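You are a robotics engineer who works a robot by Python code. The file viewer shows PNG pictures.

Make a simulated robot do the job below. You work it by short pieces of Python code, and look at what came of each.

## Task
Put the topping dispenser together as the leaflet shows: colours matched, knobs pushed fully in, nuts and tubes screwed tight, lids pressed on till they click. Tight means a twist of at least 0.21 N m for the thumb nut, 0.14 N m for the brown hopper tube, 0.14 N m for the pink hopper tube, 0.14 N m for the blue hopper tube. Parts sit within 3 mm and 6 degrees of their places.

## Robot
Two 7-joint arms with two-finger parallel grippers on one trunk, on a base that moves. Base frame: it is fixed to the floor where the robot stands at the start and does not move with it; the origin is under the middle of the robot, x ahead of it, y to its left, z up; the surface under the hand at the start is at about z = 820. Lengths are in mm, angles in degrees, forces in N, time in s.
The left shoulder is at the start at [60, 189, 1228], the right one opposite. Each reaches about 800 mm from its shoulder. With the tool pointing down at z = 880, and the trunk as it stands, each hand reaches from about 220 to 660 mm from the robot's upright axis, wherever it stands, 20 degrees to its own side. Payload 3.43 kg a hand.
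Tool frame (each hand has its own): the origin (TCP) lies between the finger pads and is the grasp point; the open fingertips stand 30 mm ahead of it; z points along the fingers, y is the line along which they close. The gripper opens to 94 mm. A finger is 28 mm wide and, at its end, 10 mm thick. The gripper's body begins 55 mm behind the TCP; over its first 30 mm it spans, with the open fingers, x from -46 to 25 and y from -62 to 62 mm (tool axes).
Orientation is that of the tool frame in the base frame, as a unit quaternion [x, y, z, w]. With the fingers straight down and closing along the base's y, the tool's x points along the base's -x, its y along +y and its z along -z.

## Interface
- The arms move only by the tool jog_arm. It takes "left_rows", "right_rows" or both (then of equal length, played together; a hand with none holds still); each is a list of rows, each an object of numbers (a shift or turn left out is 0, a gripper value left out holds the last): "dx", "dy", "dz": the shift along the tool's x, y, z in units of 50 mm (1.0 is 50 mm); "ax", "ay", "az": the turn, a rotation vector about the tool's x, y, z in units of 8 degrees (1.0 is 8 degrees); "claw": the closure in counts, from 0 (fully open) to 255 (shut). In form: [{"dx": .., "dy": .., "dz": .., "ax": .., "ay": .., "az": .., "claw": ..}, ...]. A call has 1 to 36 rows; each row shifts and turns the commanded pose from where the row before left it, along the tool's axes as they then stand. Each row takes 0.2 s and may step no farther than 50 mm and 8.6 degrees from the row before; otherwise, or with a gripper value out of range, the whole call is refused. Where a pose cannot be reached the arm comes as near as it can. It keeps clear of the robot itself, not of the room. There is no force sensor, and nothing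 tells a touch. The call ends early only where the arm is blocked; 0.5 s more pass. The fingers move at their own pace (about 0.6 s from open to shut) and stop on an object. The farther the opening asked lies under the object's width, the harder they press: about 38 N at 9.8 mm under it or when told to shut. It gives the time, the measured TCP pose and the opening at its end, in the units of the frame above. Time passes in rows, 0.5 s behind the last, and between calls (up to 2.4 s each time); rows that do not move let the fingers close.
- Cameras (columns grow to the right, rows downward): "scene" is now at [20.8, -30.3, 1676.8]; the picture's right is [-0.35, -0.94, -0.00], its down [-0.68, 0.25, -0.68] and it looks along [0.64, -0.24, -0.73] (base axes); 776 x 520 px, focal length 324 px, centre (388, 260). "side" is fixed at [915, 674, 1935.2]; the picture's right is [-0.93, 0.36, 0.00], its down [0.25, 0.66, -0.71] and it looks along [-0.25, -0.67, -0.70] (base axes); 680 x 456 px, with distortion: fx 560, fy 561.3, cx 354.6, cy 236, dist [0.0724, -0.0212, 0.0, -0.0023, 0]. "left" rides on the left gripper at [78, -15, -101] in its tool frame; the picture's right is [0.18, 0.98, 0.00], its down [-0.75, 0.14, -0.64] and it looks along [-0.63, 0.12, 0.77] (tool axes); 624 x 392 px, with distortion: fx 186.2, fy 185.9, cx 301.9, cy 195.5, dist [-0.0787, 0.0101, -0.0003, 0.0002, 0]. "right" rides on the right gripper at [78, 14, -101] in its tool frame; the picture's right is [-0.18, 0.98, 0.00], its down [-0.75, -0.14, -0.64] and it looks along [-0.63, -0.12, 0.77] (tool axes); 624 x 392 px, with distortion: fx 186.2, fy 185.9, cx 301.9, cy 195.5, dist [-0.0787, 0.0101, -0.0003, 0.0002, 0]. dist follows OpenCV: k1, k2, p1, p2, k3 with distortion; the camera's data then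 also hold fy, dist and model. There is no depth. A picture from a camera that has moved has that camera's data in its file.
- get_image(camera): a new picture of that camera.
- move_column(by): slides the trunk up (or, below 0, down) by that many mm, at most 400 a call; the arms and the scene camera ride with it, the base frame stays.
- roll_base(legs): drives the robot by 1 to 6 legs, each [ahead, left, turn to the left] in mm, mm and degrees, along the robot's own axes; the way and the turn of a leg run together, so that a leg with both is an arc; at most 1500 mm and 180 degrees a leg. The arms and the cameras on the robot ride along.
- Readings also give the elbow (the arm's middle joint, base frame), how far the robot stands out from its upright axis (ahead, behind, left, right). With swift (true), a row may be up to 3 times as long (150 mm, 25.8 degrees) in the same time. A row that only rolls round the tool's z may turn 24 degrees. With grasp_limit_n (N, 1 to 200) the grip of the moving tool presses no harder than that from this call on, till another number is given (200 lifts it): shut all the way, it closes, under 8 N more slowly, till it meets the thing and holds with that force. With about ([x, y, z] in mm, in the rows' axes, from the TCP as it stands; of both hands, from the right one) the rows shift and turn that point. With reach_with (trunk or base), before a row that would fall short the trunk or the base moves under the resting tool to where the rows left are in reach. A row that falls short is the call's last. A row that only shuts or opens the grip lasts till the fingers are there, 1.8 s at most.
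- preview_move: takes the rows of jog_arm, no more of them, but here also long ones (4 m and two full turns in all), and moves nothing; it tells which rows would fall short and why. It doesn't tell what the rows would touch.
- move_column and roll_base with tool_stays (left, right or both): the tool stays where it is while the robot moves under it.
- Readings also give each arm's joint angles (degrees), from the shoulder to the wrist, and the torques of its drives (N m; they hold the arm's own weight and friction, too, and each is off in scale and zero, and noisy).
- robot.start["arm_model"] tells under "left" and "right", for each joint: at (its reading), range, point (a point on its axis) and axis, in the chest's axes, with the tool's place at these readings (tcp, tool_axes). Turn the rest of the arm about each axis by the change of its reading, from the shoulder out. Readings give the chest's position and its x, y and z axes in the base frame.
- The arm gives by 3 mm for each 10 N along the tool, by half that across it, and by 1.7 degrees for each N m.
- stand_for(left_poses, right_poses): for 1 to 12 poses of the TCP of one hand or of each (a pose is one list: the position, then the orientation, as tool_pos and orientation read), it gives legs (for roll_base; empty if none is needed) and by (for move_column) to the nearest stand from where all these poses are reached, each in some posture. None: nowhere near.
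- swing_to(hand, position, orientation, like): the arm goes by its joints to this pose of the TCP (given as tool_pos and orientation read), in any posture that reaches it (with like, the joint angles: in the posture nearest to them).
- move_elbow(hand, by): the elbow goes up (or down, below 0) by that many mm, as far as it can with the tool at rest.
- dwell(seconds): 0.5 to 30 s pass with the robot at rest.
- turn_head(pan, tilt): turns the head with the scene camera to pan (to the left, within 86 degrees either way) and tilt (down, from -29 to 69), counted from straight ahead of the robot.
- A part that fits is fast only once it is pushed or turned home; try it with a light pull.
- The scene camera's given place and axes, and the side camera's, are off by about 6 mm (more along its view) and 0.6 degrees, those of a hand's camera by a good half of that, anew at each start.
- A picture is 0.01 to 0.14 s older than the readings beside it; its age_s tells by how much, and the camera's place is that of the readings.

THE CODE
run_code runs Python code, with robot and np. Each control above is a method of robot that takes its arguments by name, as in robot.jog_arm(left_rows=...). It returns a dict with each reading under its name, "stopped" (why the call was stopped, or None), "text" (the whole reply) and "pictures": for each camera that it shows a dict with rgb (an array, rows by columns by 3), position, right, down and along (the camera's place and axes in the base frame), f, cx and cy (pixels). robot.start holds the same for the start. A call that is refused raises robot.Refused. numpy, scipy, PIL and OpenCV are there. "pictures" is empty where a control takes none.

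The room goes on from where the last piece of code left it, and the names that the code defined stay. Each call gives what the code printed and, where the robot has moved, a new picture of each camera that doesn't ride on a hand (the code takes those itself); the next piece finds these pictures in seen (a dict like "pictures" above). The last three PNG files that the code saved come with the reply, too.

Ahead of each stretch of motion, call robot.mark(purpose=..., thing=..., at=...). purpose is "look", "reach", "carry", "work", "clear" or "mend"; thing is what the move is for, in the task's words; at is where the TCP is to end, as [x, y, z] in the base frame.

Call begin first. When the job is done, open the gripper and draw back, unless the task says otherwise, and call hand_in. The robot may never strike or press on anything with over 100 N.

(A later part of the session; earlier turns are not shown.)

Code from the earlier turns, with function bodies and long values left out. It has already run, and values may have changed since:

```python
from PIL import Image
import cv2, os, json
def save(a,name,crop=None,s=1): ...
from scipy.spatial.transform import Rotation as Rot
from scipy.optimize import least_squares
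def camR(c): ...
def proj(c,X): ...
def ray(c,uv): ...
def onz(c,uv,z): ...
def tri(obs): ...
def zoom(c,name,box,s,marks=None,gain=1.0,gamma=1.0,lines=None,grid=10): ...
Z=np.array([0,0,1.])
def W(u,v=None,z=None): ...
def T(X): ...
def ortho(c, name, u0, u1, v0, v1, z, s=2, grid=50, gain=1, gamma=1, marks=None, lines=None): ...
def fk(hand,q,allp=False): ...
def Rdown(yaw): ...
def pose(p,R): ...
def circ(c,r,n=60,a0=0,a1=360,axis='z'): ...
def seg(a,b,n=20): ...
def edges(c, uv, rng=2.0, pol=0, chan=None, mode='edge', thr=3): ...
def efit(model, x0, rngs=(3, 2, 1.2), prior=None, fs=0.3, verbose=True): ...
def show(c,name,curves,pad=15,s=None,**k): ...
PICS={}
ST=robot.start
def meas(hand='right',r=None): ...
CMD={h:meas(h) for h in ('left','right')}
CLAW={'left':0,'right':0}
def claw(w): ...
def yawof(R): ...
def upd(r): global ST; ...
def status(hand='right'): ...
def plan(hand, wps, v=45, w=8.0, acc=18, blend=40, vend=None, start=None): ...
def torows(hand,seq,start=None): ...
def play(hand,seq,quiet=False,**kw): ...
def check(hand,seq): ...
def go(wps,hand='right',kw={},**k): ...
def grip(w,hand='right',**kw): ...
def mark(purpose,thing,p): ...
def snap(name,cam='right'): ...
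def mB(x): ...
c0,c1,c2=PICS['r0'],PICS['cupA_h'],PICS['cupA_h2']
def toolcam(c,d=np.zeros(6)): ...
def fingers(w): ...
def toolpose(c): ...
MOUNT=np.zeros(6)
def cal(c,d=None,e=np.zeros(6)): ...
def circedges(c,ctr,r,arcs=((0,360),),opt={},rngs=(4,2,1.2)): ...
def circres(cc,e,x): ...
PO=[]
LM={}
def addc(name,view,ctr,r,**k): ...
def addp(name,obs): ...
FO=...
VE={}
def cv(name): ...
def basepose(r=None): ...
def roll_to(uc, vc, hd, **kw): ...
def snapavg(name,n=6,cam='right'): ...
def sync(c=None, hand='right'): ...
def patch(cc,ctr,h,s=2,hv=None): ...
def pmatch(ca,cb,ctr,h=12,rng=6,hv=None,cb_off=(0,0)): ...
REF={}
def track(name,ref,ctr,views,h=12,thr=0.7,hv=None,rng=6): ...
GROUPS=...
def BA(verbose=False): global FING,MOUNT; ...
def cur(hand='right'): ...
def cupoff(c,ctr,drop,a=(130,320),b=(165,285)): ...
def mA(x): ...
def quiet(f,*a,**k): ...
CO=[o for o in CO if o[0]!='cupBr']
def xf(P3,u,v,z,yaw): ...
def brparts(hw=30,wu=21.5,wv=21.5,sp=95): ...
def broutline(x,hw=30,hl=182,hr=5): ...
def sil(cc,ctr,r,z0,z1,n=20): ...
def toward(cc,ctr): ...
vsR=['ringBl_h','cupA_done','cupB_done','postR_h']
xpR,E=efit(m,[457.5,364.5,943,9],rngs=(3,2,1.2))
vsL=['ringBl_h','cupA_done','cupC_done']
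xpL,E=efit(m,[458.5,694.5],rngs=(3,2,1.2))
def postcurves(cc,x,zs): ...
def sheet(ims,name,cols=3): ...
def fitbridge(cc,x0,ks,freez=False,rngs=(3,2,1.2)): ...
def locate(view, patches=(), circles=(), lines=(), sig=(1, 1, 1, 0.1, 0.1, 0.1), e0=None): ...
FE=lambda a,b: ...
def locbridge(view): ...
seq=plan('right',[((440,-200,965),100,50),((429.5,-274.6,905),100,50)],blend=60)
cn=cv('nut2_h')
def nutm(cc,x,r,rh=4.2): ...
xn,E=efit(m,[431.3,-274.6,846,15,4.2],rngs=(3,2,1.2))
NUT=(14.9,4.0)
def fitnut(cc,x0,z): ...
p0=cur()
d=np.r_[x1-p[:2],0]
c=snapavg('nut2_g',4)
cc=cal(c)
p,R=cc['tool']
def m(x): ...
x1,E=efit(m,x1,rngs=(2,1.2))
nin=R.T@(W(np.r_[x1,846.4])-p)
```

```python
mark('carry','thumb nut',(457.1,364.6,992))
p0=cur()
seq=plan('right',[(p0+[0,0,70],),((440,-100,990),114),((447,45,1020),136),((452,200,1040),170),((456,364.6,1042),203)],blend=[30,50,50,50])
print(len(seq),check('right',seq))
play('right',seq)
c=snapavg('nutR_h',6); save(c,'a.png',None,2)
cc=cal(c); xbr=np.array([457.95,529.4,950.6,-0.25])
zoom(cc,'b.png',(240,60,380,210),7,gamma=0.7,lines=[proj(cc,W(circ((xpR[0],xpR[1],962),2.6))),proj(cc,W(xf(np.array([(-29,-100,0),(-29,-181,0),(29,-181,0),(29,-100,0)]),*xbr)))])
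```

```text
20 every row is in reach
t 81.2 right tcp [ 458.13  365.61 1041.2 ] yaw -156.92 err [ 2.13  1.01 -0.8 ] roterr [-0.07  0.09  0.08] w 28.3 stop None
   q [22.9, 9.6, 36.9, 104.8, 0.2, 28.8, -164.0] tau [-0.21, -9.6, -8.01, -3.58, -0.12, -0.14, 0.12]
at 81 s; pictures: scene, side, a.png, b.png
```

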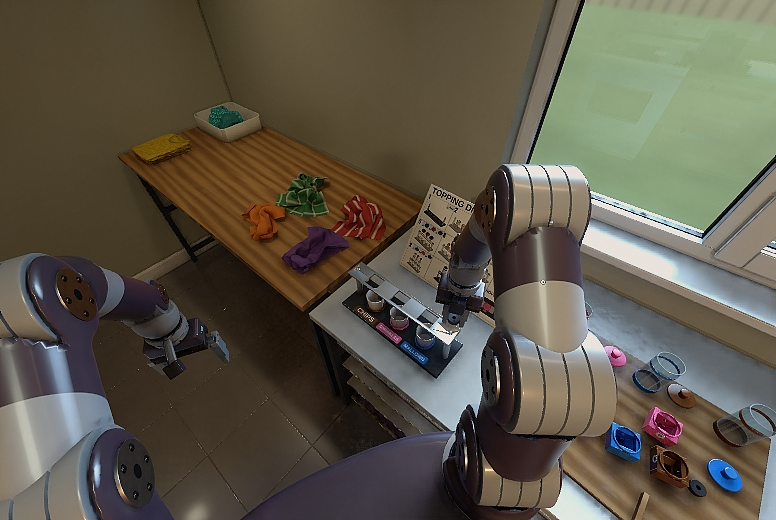

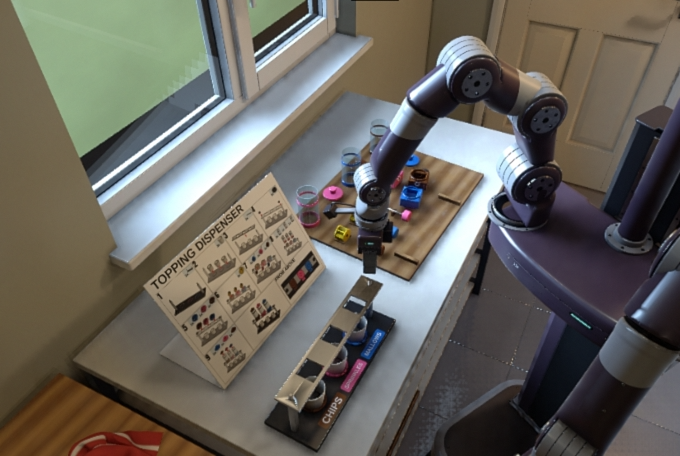

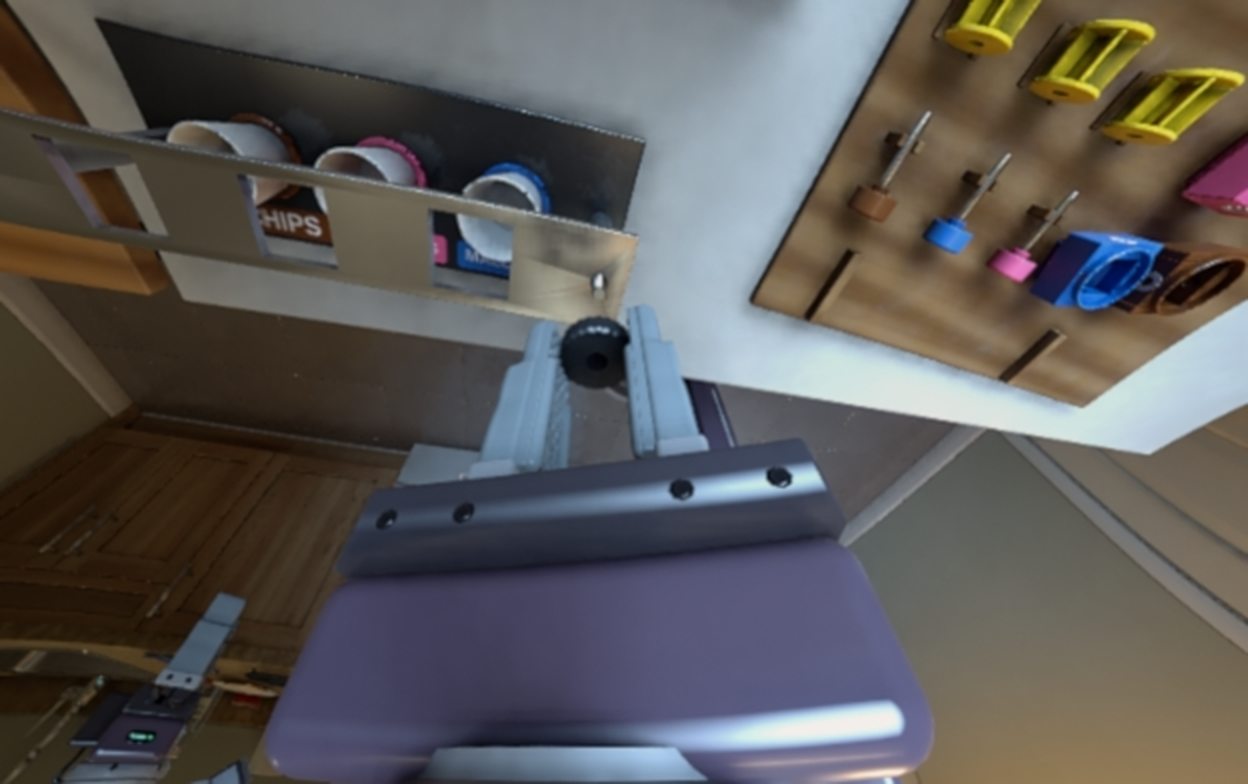

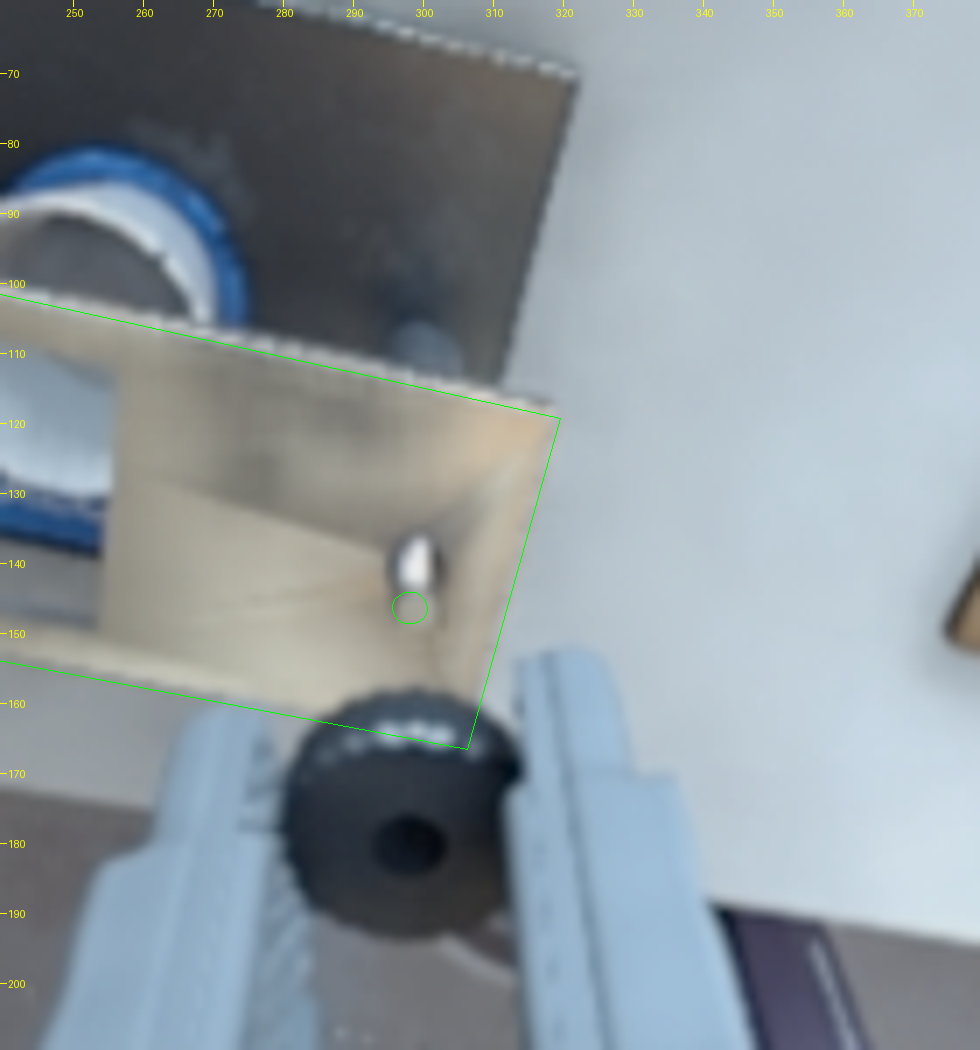

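```python
EO=[]
def brcurve(k,rng=None):
    def f(x): # u,v,z,yaw,win,halfwidth,halflen
        if k[0]=='w': P3=brparts(30,x[4],x[4],95)[k]
        elif k=='eB': P3=seg((x[5],rng[0],0),(x[5],rng[1],0),20)
        elif k=='eF': P3=seg((-x[5],rng[0],0),(-x[5],rng[1],0),20)
        elif k=='eR': P3=seg((rng[0],-x[6],0),(rng[1],-x[6],0),12)
        elif k=='eL': P3=seg((rng[0],x[6],0),(rng[1],x[6],0),12)
        return xf(P3,*x[:4])
    return f
def bacurve(k,rng):
    def f(x): # u,v,z,yaw,hw,hl
        P3={'F':seg((-x[4],rng[0],0),(-x[4],rng[1],0),20),'B':seg((x[4],rng[0],0),(x[4],rng[1],0),20),'R':seg((rng[0],-x[5],0),(rng[1],-x[5],0),12),'L':seg((rng[0],x[5],0),(rng[1],x[5],0),12)}[k]
        return xf(P3,*x[:4])
    return f
LM['bridge']=np.array([457.95,529.4,950.6,-0.25,21.15,29,181.]); LM['base']=np.array([457.6,529.4,833.4,-0.3,64,185.])
def adde(name,view,f,opt={},rg_=2):
    cc=cv(view); e,n,ok=edges(cc,proj(cc,W(f(LM[name]))),rg_,**opt)
    d=((proj(cc,W(f(LM[name])))-e)*n).sum(1)
    if ok.sum()>=4:
        ok&=abs(d-np.median(d[ok]))<0.7; EO.append((name,view,f,e,n,ok)); return round(float(np.median(d[ok])),2),int(ok.sum())
for v,ks in {'nutR_h':['w0R','w0B','w1R','w1B','w2R',('eF',(-140,100)),('eR',(-15,25))],'bridge_done':['w0R','w1R',('eB',(-175,-20)),('eF',(-175,-90))]}.items():
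    print(v,[(k,adde('bridge',v,brcurve(*k) if isinstance(k,tuple) else brcurve(k))) for k in ks])
for v,ks in {'nutR_h':[('R',(15,60)),('L',(10,60))],'bridge_done':[('F',(-180,-60)),('B',(-180,-130))],'postR_h':[('F',(-180,0)),('B',(-180,100))],
  'cupC_done':[('F',(-60,180)),('B',(-60,180)),('L',(-60,-15)),('L',(15,60))],'cupB_done':[('B',(-180,60)),('R',(20,60)),('R',(-60,-15)),('L',(-60,-30))],
  'cupA_done':[('B',(-160,0)),('L',(-60,-15)),('R',(-60,-10))],'ringBl_h':[('B',(-175,-90)),('L',(-60,-15)),('L',(20,60)),('R',(-60,-10))],'ringBr_l':[('F',(-10,130)),('B',(0,130))]}.items():
    print(v,[(k,adde('base',v,bacurve(*k))) for k in ks])
track('labC1','ringBl_l',None,['nutR_h'],thr=0.65)
for n in ('labM1','labM2'): track(n,'ringBl_l',None,['bridge_done'],thr=0.65)
GROUPS['base'].append('base')
def BA(verbose=False):
    global MOUNT,FING
    views=sorted({o[1] for o in CO+PO+EO}); names=sorted({o[0] for o in CO+PO+EO})
    x0=np.concatenate([MOUNT,[13,30,0]]+[VE.get(v,np.zeros(6)) for v in views]+[LM[n] for n in names])
    byv={v:[(n,uv) for n,vv,uv in PO if vv==v] for v in views}
    def unpack(x):
        i=9; ve={};lm={}
        for v in views: ve[v]=x[i:i+6]; i+=6
        for n in names: lm[n]=x[i:i+len(LM[n])]; i+=len(LM[n])
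        return x[:6],x[6:9],ve,lm
    cache={}
    def vres(v,d,e,lm):
        ns=vn[v]; key=np.concatenate([d,e]+[lm[n] for n in ns]).tobytes()
        if (v,key) in cache: return cache[(v,key)]
        cc=cal(PICS[v],d,e); r=[e/np.array([.6,.6,.6,.07,.07,.07])]
        for n,vv,ee in CO:
            if vv==v: r.append(circres(cc,ee,lm[n])/0.25*np.sqrt(min(1,10/len(ee))))
        if byv[v]:
            sg=np.array([0.25 if n in REF else 0.5 for n,uv in byv[v]])[:,None]
            r.append(((proj(cc,W(np.array([lm[n][:3] for n,uv in byv[v]])))-np.array([uv for n,uv in byv[v]]))/sg).ravel())
        for n,vv,f,ee,nn,ok in EO:
            if vv==v: r.append(((proj(cc,W(f(lm[n])))-ee)*nn).sum(1)[ok]/0.3*np.sqrt(min(1,3/ok.sum())))
        cache[(v,key)]=np.concatenate(r); return cache[(v,key)]
    vn={v:sorted({o[0] for o in CO+PO+EO if o[1]==v}) for v in views}
    def res(x):
        d,f,ve,lm=unpack(x); r=[d/np.array([4,4,4,.4,.4,.4]),(f-[13,30,0])/np.array([1.5,0.7,0.7])]
        r+=[vres(v,d,ve[v],lm) for v in views]
        for g in GROUPS.values():
            z=np.array([lm[n][2] for n in g if n in lm]); r.append((z-z.mean())/0.15)
        r.append((lm['bridge'][4:]-[21.15,29,181])/np.array([.2,.4,.7]))
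        r.append((lm['bridge'][[0,1,3]]-lm['base'][[0,1,3]])/np.array([.6,.6,.2]))
        tc=toolcam(c0,d)
        for w,o in FO:
            h=w/2+f[2]; r.append((proj(tc,np.array([[f[0],-h,f[1]],[-f[0],-h,f[1]],[f[0],h,f[1]],[-f[0],h,f[1]]]))-np.array(o)).ravel()/1.0)
        return np.concatenate(r)
    s=least_squares(res,x0,max_nfev=4); s=least_squares(res,s.x,loss='soft_l1',max_nfev=10); d,f,ve,lm=unpack(s.x)
    sd=np.sqrt(np.diag(np.linalg.inv(s.jac.T@s.jac)))
    MOUNT=d; FING=f; VE.update(ve); LM.update(lm)
    print('mount',d,'sd',sd[:6],'finger',f,'cost',s.cost,len(s.fun))
    print({k:round(float(np.mean([LM[n][2] for n in g])),2) for k,g in GROUPS.items()},LM['base'],LM['bridge'])
    if verbose:
        for v in views: print(v,ve[v])
BA(True)
```

```text
nutR_h [('w0R', (0.95, 12)), ('w0B', (0.8, 11)), ('w1R', (0.9, 9)), ('w1B', (1.0, 9)), ('w2R', (1.2, 12)), (('eF', (-140, 100)), (0.9, 18)), (('eR', (-15, 25)), (-0.15, 12))]
bridge_done [('w0R', (-0.8, 11)), ('w1R', (-0.55, 12)), (('eB', (-175, -20)), (0.6, 16)), (('eF', (-175, -90)), (1.0, 19))]
nutR_h [(('R', (15, 60)), (0.0, 12)), (('L', (10, 60)), (1.75, 12))]
bridge_done [(('F', (-180, -60)), (0.2, 17)), (('B', (-180, -130)), (-1.5, 19))]
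postR_h [(('F', (-180, 0)), (0.0, 7)), (('B', (-180, 100)), (0.1, 17))]
cupC_done [(('F', (-60, 180)), (-0.1, 17)), (('B', (-60, 180)), (0.3, 12)), (('L', (-60, -15)), (0.3, 11)), (('L', (15, 60)), (0.2, 9))]
cupB_done [(('B', (-180, 60)), (-0.6, 19)), (('R', (20, 60)), (-1.25, 10)), (('R', (-60, -15)), (-1.55, 4)), (('L', (-60, -30)), (0.8, 12))]
cupA_done [(('B', (-160, 0)), (-0.45, 20)), (('L', (-60, -15)), (0.8, 12)), (('R', (-60, -10)), (-0.6, 9))]
ringBl_h [(('B', (-175, -90)), (-0.8, 20)), (('L', (-60, -15)), (0.7, 12)), (('L', (20, 60)), (0.7, 12)), (('R', (-60, -10)), (-0.4, 9))]
ringBr_l [(('F', (-10, 130)), (0.2, 19)), (('B', (0, 130)), (-0.1, 11))]
labC1 nutR_h [-0.49 -0.37  0.  ] 0.89
labM1 bridge_done [-0.15  0.68  0.  ] 0.77
labM2 bridge_done [-0.15  0.8   0.  ] 0.71
mount [ 6.08  4.79 -3.53 -0.19 -0.22 -0.09] sd [0.4  0.32 0.99 0.07 0.08 0.09] finger [13.55 30.08  1.05] cost 127.43130203067997 1561
{'base': 833.4, 'bridge0': 850.22} [457.38 529.01 833.25  -0.44  63.77 184.09] [459.   529.26 950.77  -0.32  21.18  28.93 180.17]
bridge_done [-0.01 -1.03  0.17 -0.01 -0.01 -0.  ]
cupA_c1 [ 0.14  0.05  0.17  0.01 -0.01  0.01]
cupA_done [ 0.04  0.03 -0.2   0.04 -0.01  0.01]
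cupA_h [ 0.27  0.32 -0.24  0.01  0.    0.02]
cupA_h2 [ 0.4  -0.17  0.2   0.01 -0.   -0.03]
cupA_set [-0.75 -0.32 -0.37 -0.01  0.    0.01]
cupB_done [-0.16  0.54  0.45 -0.01 -0.01 -0.  ]
cupB_h [-0.09 -0.21  0.03 -0.02 -0.    0.02]
cupB_set [ 0.42 -0.47 -0.26 -0.01 -0.01  0.01]
cupC_done [ 0.31 -0.73 -1.27 -0.04  0.01  0.01]
cupC_h [-0.1  0.  -0.2  0.   0.   0. ]
cupC_set [-0.19  0.66  0.13  0.01  0.   -0.01]
nutR_h [ 0.    0.52  0.39  0.   -0.01  0.  ]
postR_h [ 0.09  0.2   0.31 -0.    0.02  0.02]
r0 [-1.06  0.02  0.02 -0.    0.03 -0.03]
ringBl_h [ 0.85  0.29 -0.03  0.01 -0.05  0.01]
ringBl_l [-0.08 -0.27  0.04 -0.    0.   -0.02]
ringBr_l [-0.1   0.77 -0.16  0.01  0.01 -0.01]
ringPk_l [-0.28 -0.36  0.17 -0.    0.01 -0.03]
at 81 s; pictures: none, as the robot has not moved
```

```python
def m(x):
    L_=[]
    for v in vsR:
        cc=cv(v); a=toward(cc,x)
        L_.append((cc,circ(x[:3],x[3],30,a-125,a+125),{}))
        L_+=[(cc,s,{}) for s in sil(cc,x,x[3],870,935,10)]
    return L_
xpR,E=efit(m,xpR,rngs=(2,1.2))
def m(x):
    L_=[]
    for v in vsL:
        cc=cv(v); a=toward(cc,x)
        if v=='cupC_done': L_.append((cc,circ((x[0],x[1],xpR[2]),xpR[3],20,a-110,a+110),{}))
        L_+=[(cc,s,{}) for s in sil(cc,x,xpR[3],870,938,14)]
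    return L_
xpL,E=efit(m,xpL,rngs=(2,1.2))
cc=cv('nutR_h'); p,R=cc['tool']
print('stud by silhouette',T(onz(cc,(298.7,146.3),xpR[2]+18)))
def intool(cc,P3): p,R=cc['tool']; return T(p+np.asarray(P3,float)@R.T)
def nutin(cc,x0=(0,0,17.5)):
    def m(x): return [(cc,intool(cc,circ((x[0],x[1],x0[2]),14.9,20,150,210)),{}),(cc,intool(cc,circ((x[0],x[1],x0[2]+8),14.9,20,-40,40)),{}),(cc,intool(cc,circ((x[0],x[1],x0[2]),4,20)),{})]
    x,E=efit(m,x0[:2],rngs=(2,1.2)); return np.r_[x,x0[2]]
nin=nutin(cc); nb=intool(cc,nin+[0,0,15]); print('nut bottom',nb)
d=np.r_[xpR[:2]-nb[:2],xpR[2]+18+4-nb[2]]; print(d)
go([(cur()+d+[0,0,15],),(cur()+d,)],blend=8,vend=6)
c=snapavg('nutR_l',6)
BL=lambda k,rng=None:(brcurve(k,rng)(LM['bridge']),{})
cc=locate('nutR_l',lines=[BL('w0R'),BL('w0B'),BL('w1R'),BL('w1B'),BL('eF',(-130,40)),BL('eR',(12,27)),(bacurve('R',(25,60))(LM['base']),{})],sig=(.6,.6,.6,.07,.07,.07))
nb=intool(cc,nin+[0,0,15]); print('nut bottom',nb,'stud',xpR[:2],xpR[2]+18)
zoom(cc,'a.png',(200,80,360,220),7,gamma=0.7,lines=[proj(cc,W(p)) for p in [circ((xpR[0],xpR[1],LM['bridge'][2]),4)]+[BL(*k)[0] for k in (('w0R',),('w0B',),('eF',(-180,-60)),('eR',(-29,29)))]])
```

```text
fit [456.94 364.4  944.73   8.99] n 189 rms 0.43 med 0.23
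fit [458.44 692.91] n 102 rms 0.43 med 0.32
stud by silhouette [457.63 364.57 962.73]
fit [-0.28  0.52] n 60 rms 0.40 med 0.31
nut bottom [ 457.64  364.64 1008.63]
[ -0.7   -0.24 -41.9 ]
t 82.5 right tcp [457.   364.46 998.9 ] yaw -156.92 err [ 1.7  0.1 -1.2] roterr [-0.07  0.09  0.08] w 28.3 stop None
   q [22.8, 14.8, 40.3, 102.7, 0.2, 22.2, -163.9] tau [-0.57, -9.48, -8.18, -3.43, -0.07, -0.02, 0.11]
locate nutR_l [-0.99  0.49  0.52  0.05 -0.   -0.05] cost 33.5/95 tool [456.16 364.72 998.98] yaw -156.99
nut bottom [456.02 364.13 966.48] stud [456.94 364.4 ] 962.7333122681944
at 82 s; pictures: scene, side, a.png
```

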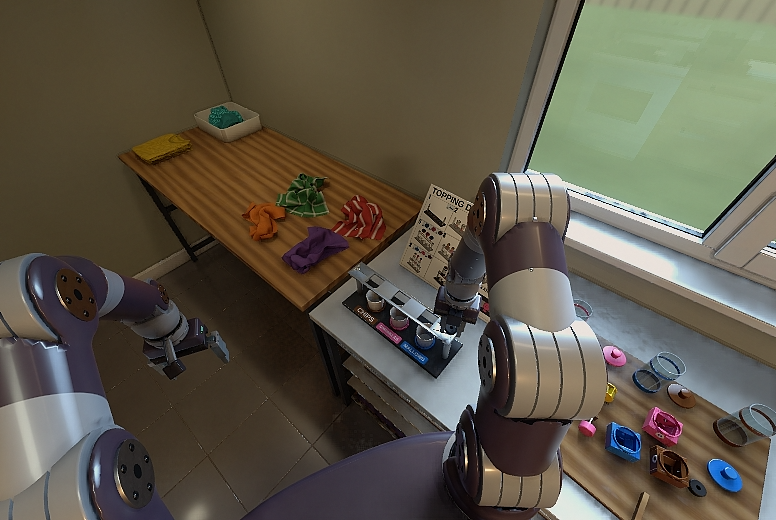

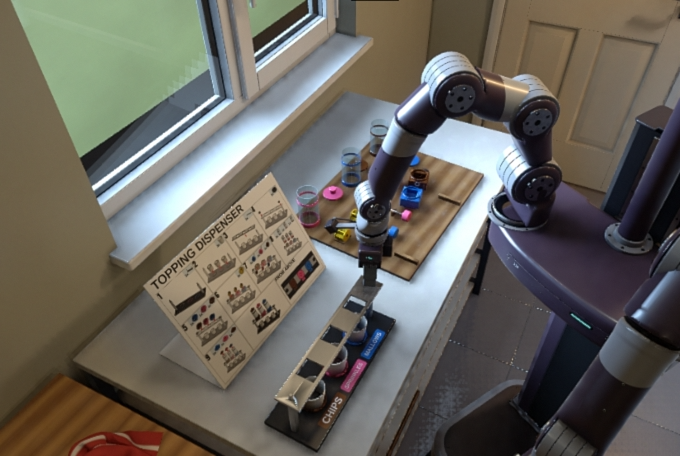

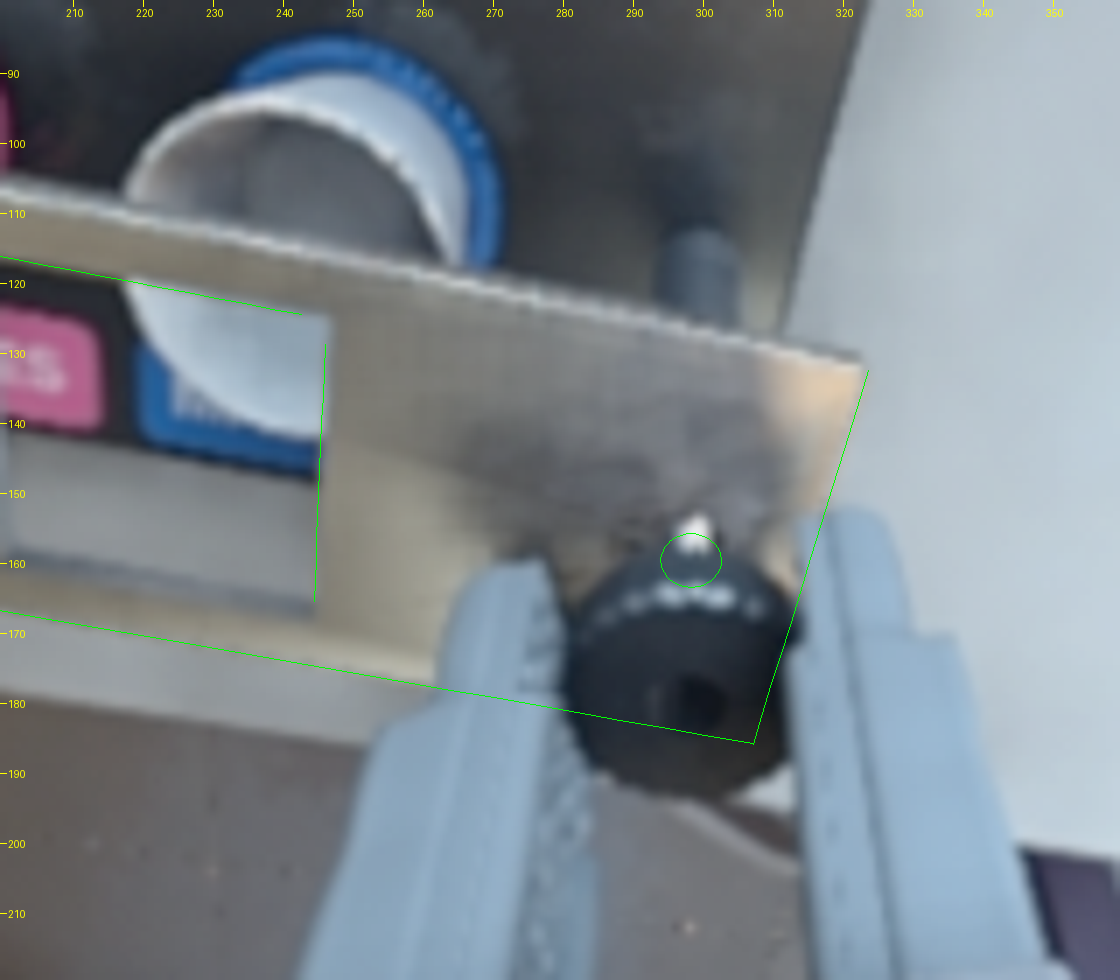

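```python
mark('work','thumb nut',(457.1,364.6,984))
p0=cur()
go([(p0+[1.1,0.3,-1.5],),(p0+[1.1,0.3,-9],)],acc=3,vend=3,blend=1)
def nutstate(name):
    c=snapavg(name,4); cc=cal(c); print('tool',T(cc['tool'][0])); 
    return zoom(c,None,(255,130,340,205),5,gamma=0.6,grid=0)
i1=nutstate('nutR_1'); i1.save('a.png')
```

```text
t 83.6 right tcp [457.42 364.63 989.6 ] yaw -156.92 err [ 1.01 -0.02 -1.5 ] roterr [-0.07  0.09  0.08] w 28.3 stop None
   q [22.9, 16.2, 40.9, 102.0, 0.2, 21.1, -164.0] tau [-0.31, -10.0, -7.87, -3.18, -0.06, -0.14, 0.07]
tool [457.58 363.86 990.19]
at 84 s; pictures: scene, side, a.png
```

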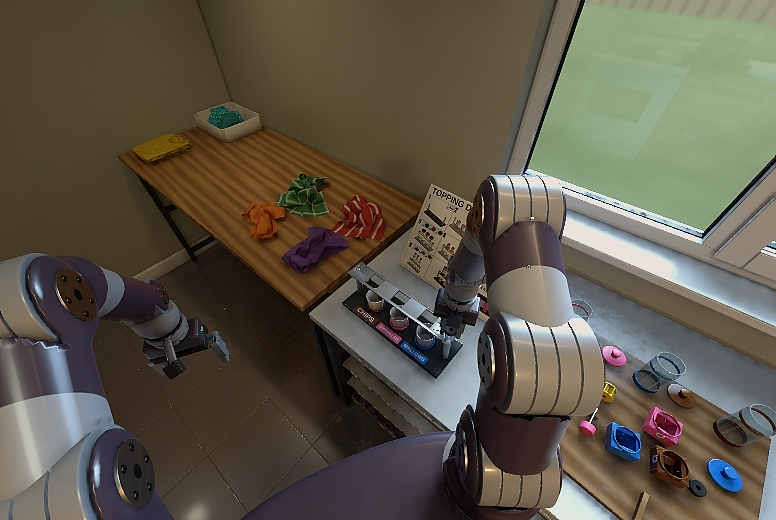

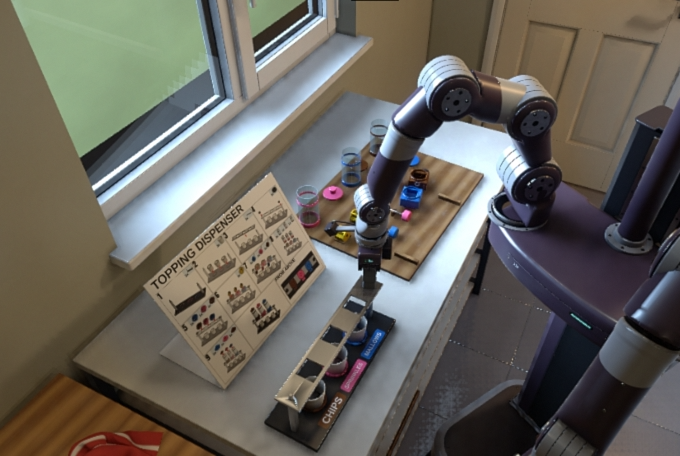

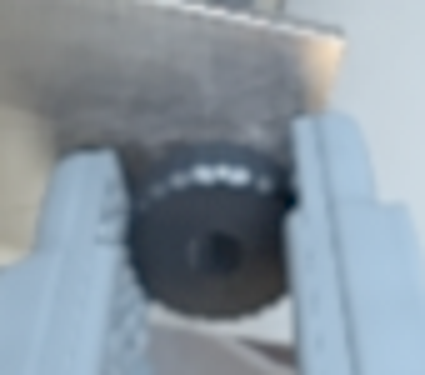

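```python
go([(cur()+[0,0,-5],)],acc=2.5,vend=2.5)
i2=nutstate('nutR_2'); i2.save('a.png')
```

```text
t 84.4 right tcp [457.93 364.46 987.4 ] yaw -157.03 err [ 1.52 -0.2   1.3 ] roterr [-0.13  0.19 -0.03] w 28.3 stop None
   q [22.9, 16.7, 41.1, 101.6, 0.2, 20.8, -163.9] tau [-0.49, -8.73, -7.6, -3.69, 0.07, -0.55, 0.02]
tool [457.76 363.48 988.1 ]
at 84 s; pictures: scene, side, a.png
```

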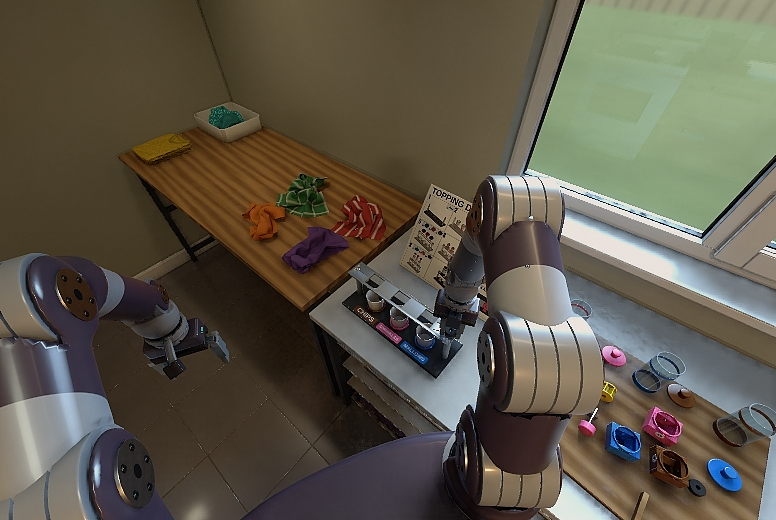

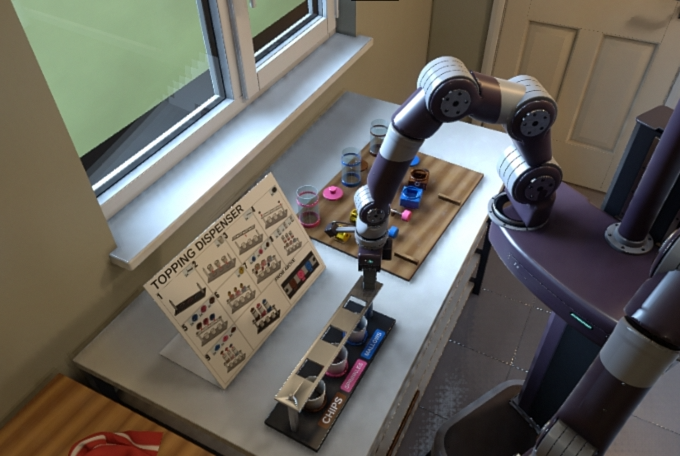

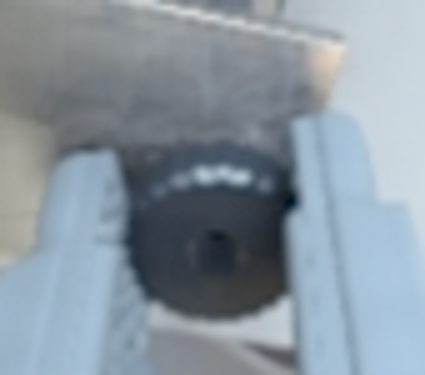

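```python
def twist(deg,step=20,dz=0,hand='right',**kw):
    # deg>0: clockwise seen from above
    p,R=CMD[hand]; n=max(1,int(np.ceil(abs(deg)/step)))
    seq=[(p+Z*dz*(i+1)/n,R@Rot.from_euler('z',deg*(i+1)/n,degrees=True).as_matrix(),CLAW[hand]) for i in range(n)]
    return play(hand,seq,**kw)
twist(160)
i1=nutstate('nutR_3')
if abs(ST['right_joint torques'][6])<0.2:
    twist(100)
    i2=nutstate('nutR_4')
sheet([i1,i2],'a.png')
```

```text
t 86.6 right tcp [457.37 363.35 986.5 ] yaw 43.14 err [ 0.96 -1.3   0.4 ] roterr [-0.17  0.32  0.14] w 28.3 stop None
   q [22.8, 17.3, 40.5, 101.8, 0.2, 20.9, -4.0] tau [-0.73, -9.5, -8.78, -4.99, 0.17, -1.13, 0.13]
tool [456.89 364.18 986.72]
t 88.0 right tcp [457.42 363.57 986.  ] yaw -56.75 err [ 1.02 -1.09 -0.1 ] roterr [0.02 0.34 0.25] w 28.3 stop None
   q [23.0, 17.4, 40.2, 102.3, 0.7, 20.4, 95.3] tau [0.18, -10.55, -8.51, -4.01, -0.15, -0.74, 0.12]
tool [457.47 363.51 986.35]
at 88 s; pictures: scene, side, a.png
```

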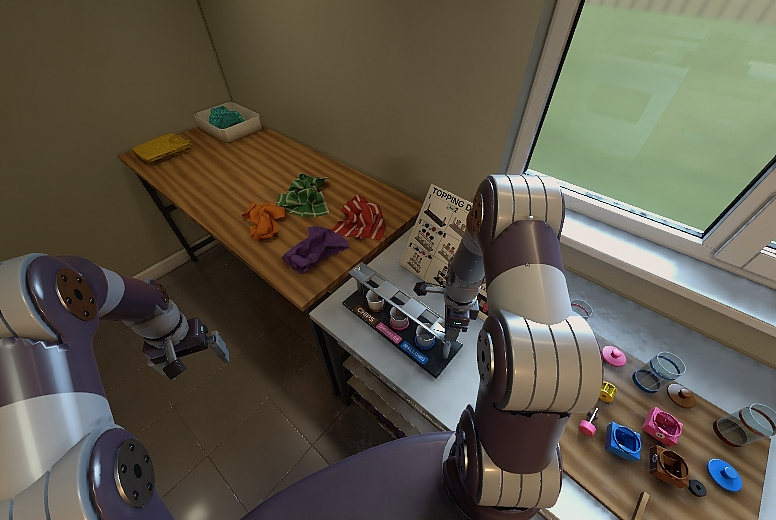

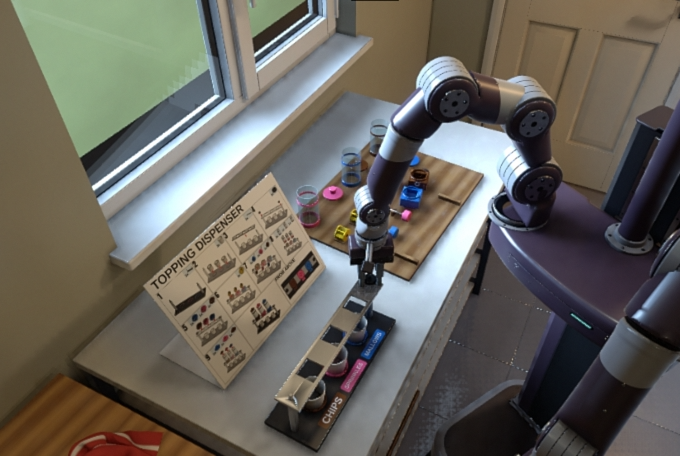

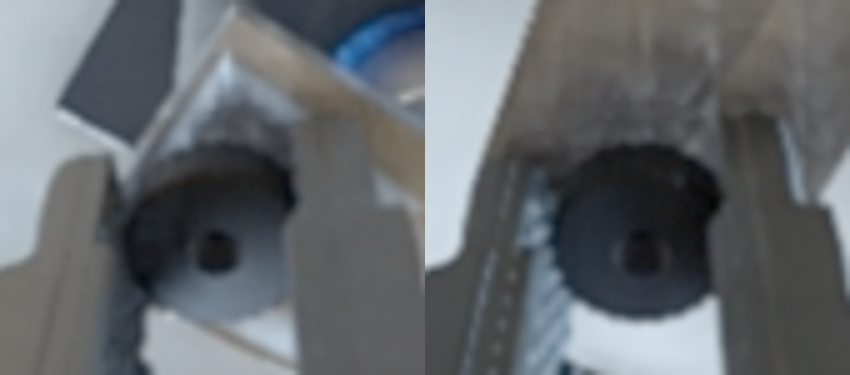

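```python
def tw_seq(p,R,deg,cl,step=20,dp=(0,0,0)):
    n=max(1,int(np.ceil(abs(deg)/step)))
    return [(p+W(np.array(dp,float))*(i+1)/n,R@Rot.from_euler('z',deg*(i+1)/n,degrees=True).as_matrix(),cl) for i in range(n)]
twist(72)
i1=nutstate('nutR_5')
if abs(ST['right_joint torques'][6])<0.2:
    p,R=CMD['right']; p2=p+W(-0.5,-0.7,0)
    seq=[(p,R,claw(42)),(p2,R,claw(42))]+tw_seq(p2,R,-330,claw(42),23.6)
    play('right',seq)
    c=snapavg('nutR_6',4); cc=cal(c); nin2=nutin(cc,(0,0,17.5)); print(nin2,T(cc['tool'][0]))
    i2=show(cc,None,[intool(cc,circ(nin2,14.9)),intool(cc,circ(nin2,4))],pad=20,s=6,gamma=0.6,grid=0)
sheet([i1,i2],'a.png')
```

```text
t 89.2 right tcp [457.66 365.22 986.5 ] yaw -129.18 err [1.26 0.56 0.4 ] roterr [ 0.22  0.26 -0.18] w 28.3 stop None
   q [23.1, 17.6, 39.8, 102.7, 1.0, 20.0, 167.4] tau [0.15, -9.72, -8.62, -4.23, -0.27, -0.65, 0.05]
tool [457.95 364.13 985.92]
t 93.1 right tcp [458.82 363.81 984.3 ] yaw -159.03 err [ 2.92 -0.15 -1.8 ] roterr [ 0.    0.   -0.03] w 42.1 stop None
   q [22.9, 17.4, 40.1, 102.5, 0.2, 19.8, -162.0] tau [0.02, -10.49, -7.6, -2.77, 0.01, -0.18, 0.09]
fit [-1.4   0.44] n 56 rms 0.51 med 0.38
[-1.4   0.44 17.5 ] [458.24 364.12 985.55]
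at 93 s; pictures: scene, side, a.png
```

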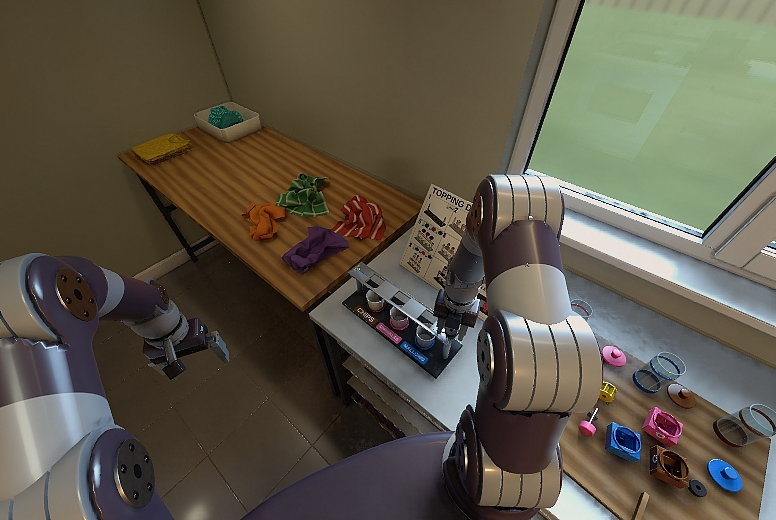

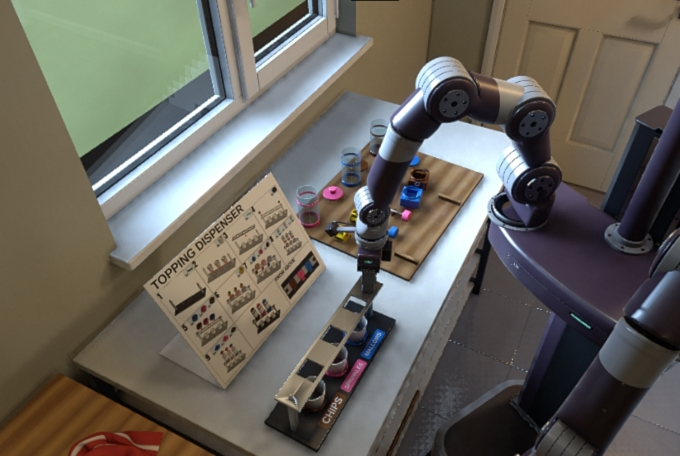

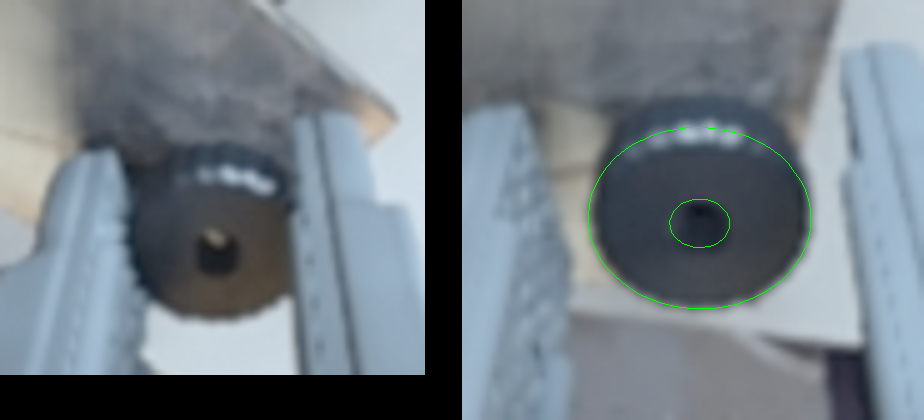

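```python
p,R=CMD['right']; p2=p+W(-0.9,-0.2,0)
play('right',[(p2,R,claw(42)),(p2,R,255)],grasp_limit_n=15,quiet=True)
ims=[]
tot=0
for k,dg in enumerate((120,70,70,70)):
    twist(dg,dz=-dg/360*2.0); tot+=dg
    ims.append(nutstate('nutR_7%d'%k))
    if abs(ST['right_joint torques'][6]-0.08)>0.14: break
print(tot); sheet(ims,'a.png',2)
```

```text
t 95.9 right tcp [456.96 364.1  985.  ] yaw 81.04 err [ 1.96  0.35 -0.44] roterr [-0.15 -0.06  0.04] w 28.3 stop None
   q [22.7, 17.5, 40.0, 102.9, -0.2, 19.5, -41.3] tau [-0.45, -8.68, -5.98, -1.46, -0.04, 0.26, 0.1]
tool [457.17 364.33 984.94]
t 97.2 right tcp [456.29 363.49 985.3 ] yaw 10.82 err [ 1.29 -0.27  0.25] roterr [ 0.    0.   -0.18] w 28.2 stop None
   q [22.9, 17.5, 40.0, 102.8, 0.2, 19.5, 28.3] tau [-0.29, -8.39, -6.05, -1.48, 0.1, 0.45, 0.1]
tool [457.44 364.39 985.29]
t 98.4 right tcp [456.16 363.34 985.1 ] yaw -59.13 err [ 1.16 -0.42  0.44] roterr [ 0.02  0.23 -0.13] w 28.2 stop None
   q [22.9, 17.7, 39.9, 102.8, 0.0, 19.6, 98.5] tau [-0.63, -9.13, -6.59, -2.27, -0.04, 0.07, 0.11]
tool [456.89 363.06 985.  ]
t 99.5 right tcp [455.95 363.39 984.8 ] yaw -128.95 err [ 0.94 -0.36  0.53] roterr [-0.07 -0.09  0.05] w 28.2 stop None
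   q [22.8, 17.8, 39.8, 102.9, -0.1, 19.4, 168.5] tau [-0.59, -9.14, -6.63, -2.17, -0.08, -0.06, 0.12]
tool [456.78 363.44 984.69]
330
at 100 s; pictures: scene, side, a.png
```

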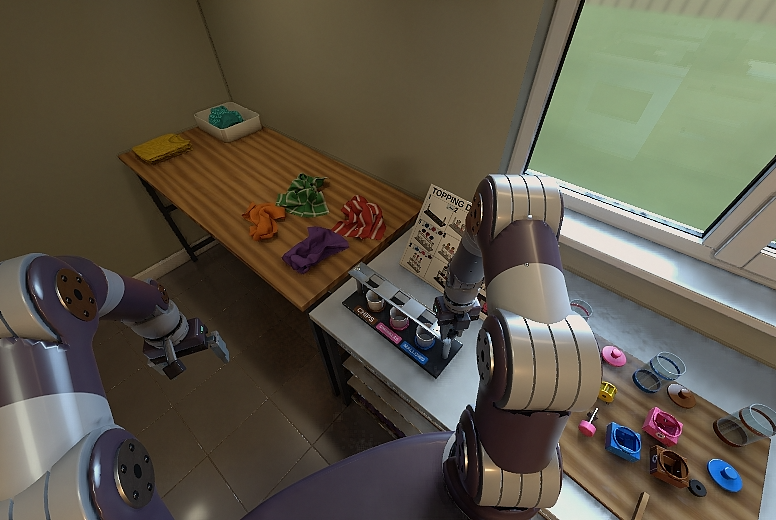

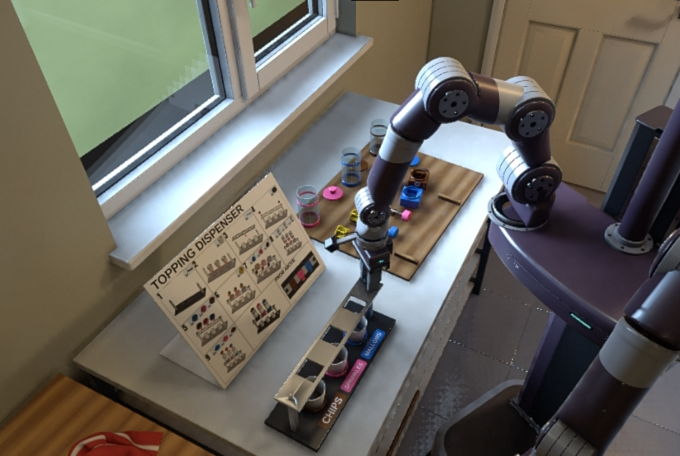

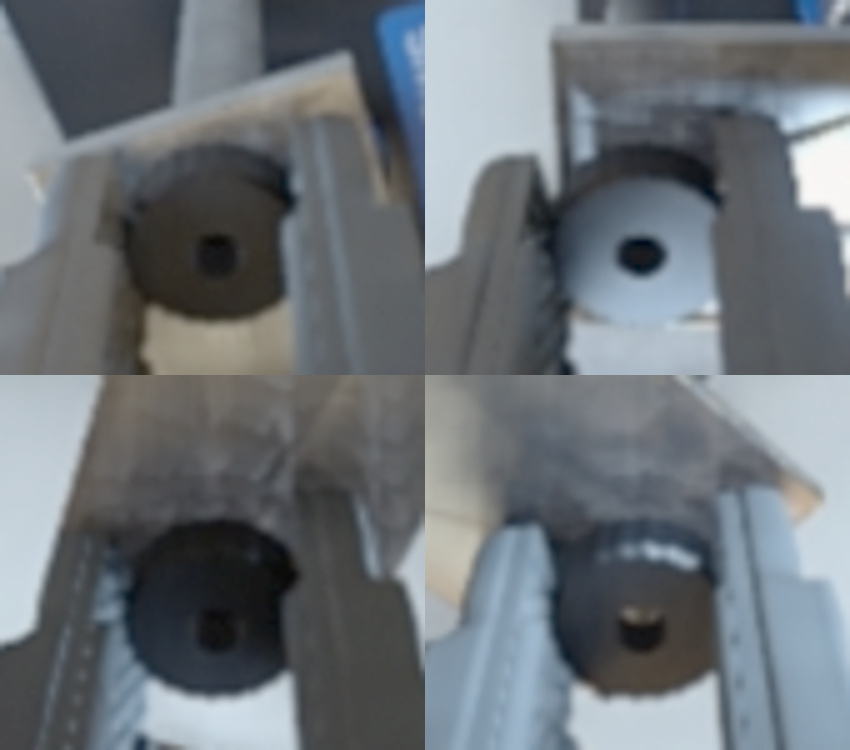

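```python
def unwrap(view,ctr,z,r0=12,r1=18,a0=110,a1=250):
    tc=toolcam(PICS[view],MOUNT)
    aa,rr=np.meshgrid(np.radians(np.arange(a0,a1,0.15)),np.arange(r0,r1,0.06))
    P3=np.stack([ctr[0]+rr*np.cos(aa),ctr[1]+rr*np.sin(aa),np.full_like(aa,z)],-1)
    p=proj(tc,P3).astype(np.float32); a=cv2.remap(PICS[view]['rgb'],p[...,0],p[...,1],cv2.INTER_CUBIC)
    return Image.fromarray((255*(a/255.)**0.6).astype(np.uint8))
vs=['nutR_l','nutR_2','nutR_3','nutR_4','nutR_5','nutR_70','nutR_71','nutR_72','nutR_73']
sheet([unwrap(v,(-0.4,0.4),17.5) for v in vs],'a.png',1)
for v in vs:
    cc=cal(PICS[v]); x=quiet(nutin,cc); print(v,x,intool(cc,x),PICS[v]['q'][6])
zoom(snapavg('sd',6,'side'),'b.png',(340,250,400,320),14,gamma=0.8)
```

```text
nutR_l [-0.19  0.79 17.5 ] [457.24 363.42 980.96] -163.9
nutR_2 [-0.08  0.44 17.5 ] [457.77 363.01 970.6 ] -163.9
nutR_3 [-0.41  0.29 17.5 ] [456.89 364.59 969.21] -4.0
nutR_4 [-0.19  0.6  17.5 ] [457.97 363.67 968.85] 95.3
nutR_5 [-0.19  0.4  17.5 ] [458.05 363.78 968.42] 167.4
nutR_70 [-0.38  0.42 17.5 ] [456.83 364.71 967.44] -41.3
nutR_71 [-0.7  0.4 17.5] [458.05 364.88 967.79] 28.3
nutR_72 [-0.36  0.4  17.5 ] [457.37 362.94 967.5 ] 98.5
nutR_73 [-0.38  0.39 17.5 ] [456.84 362.87 967.19] 168.5
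at 100 s; pictures: a.png, b.png
```

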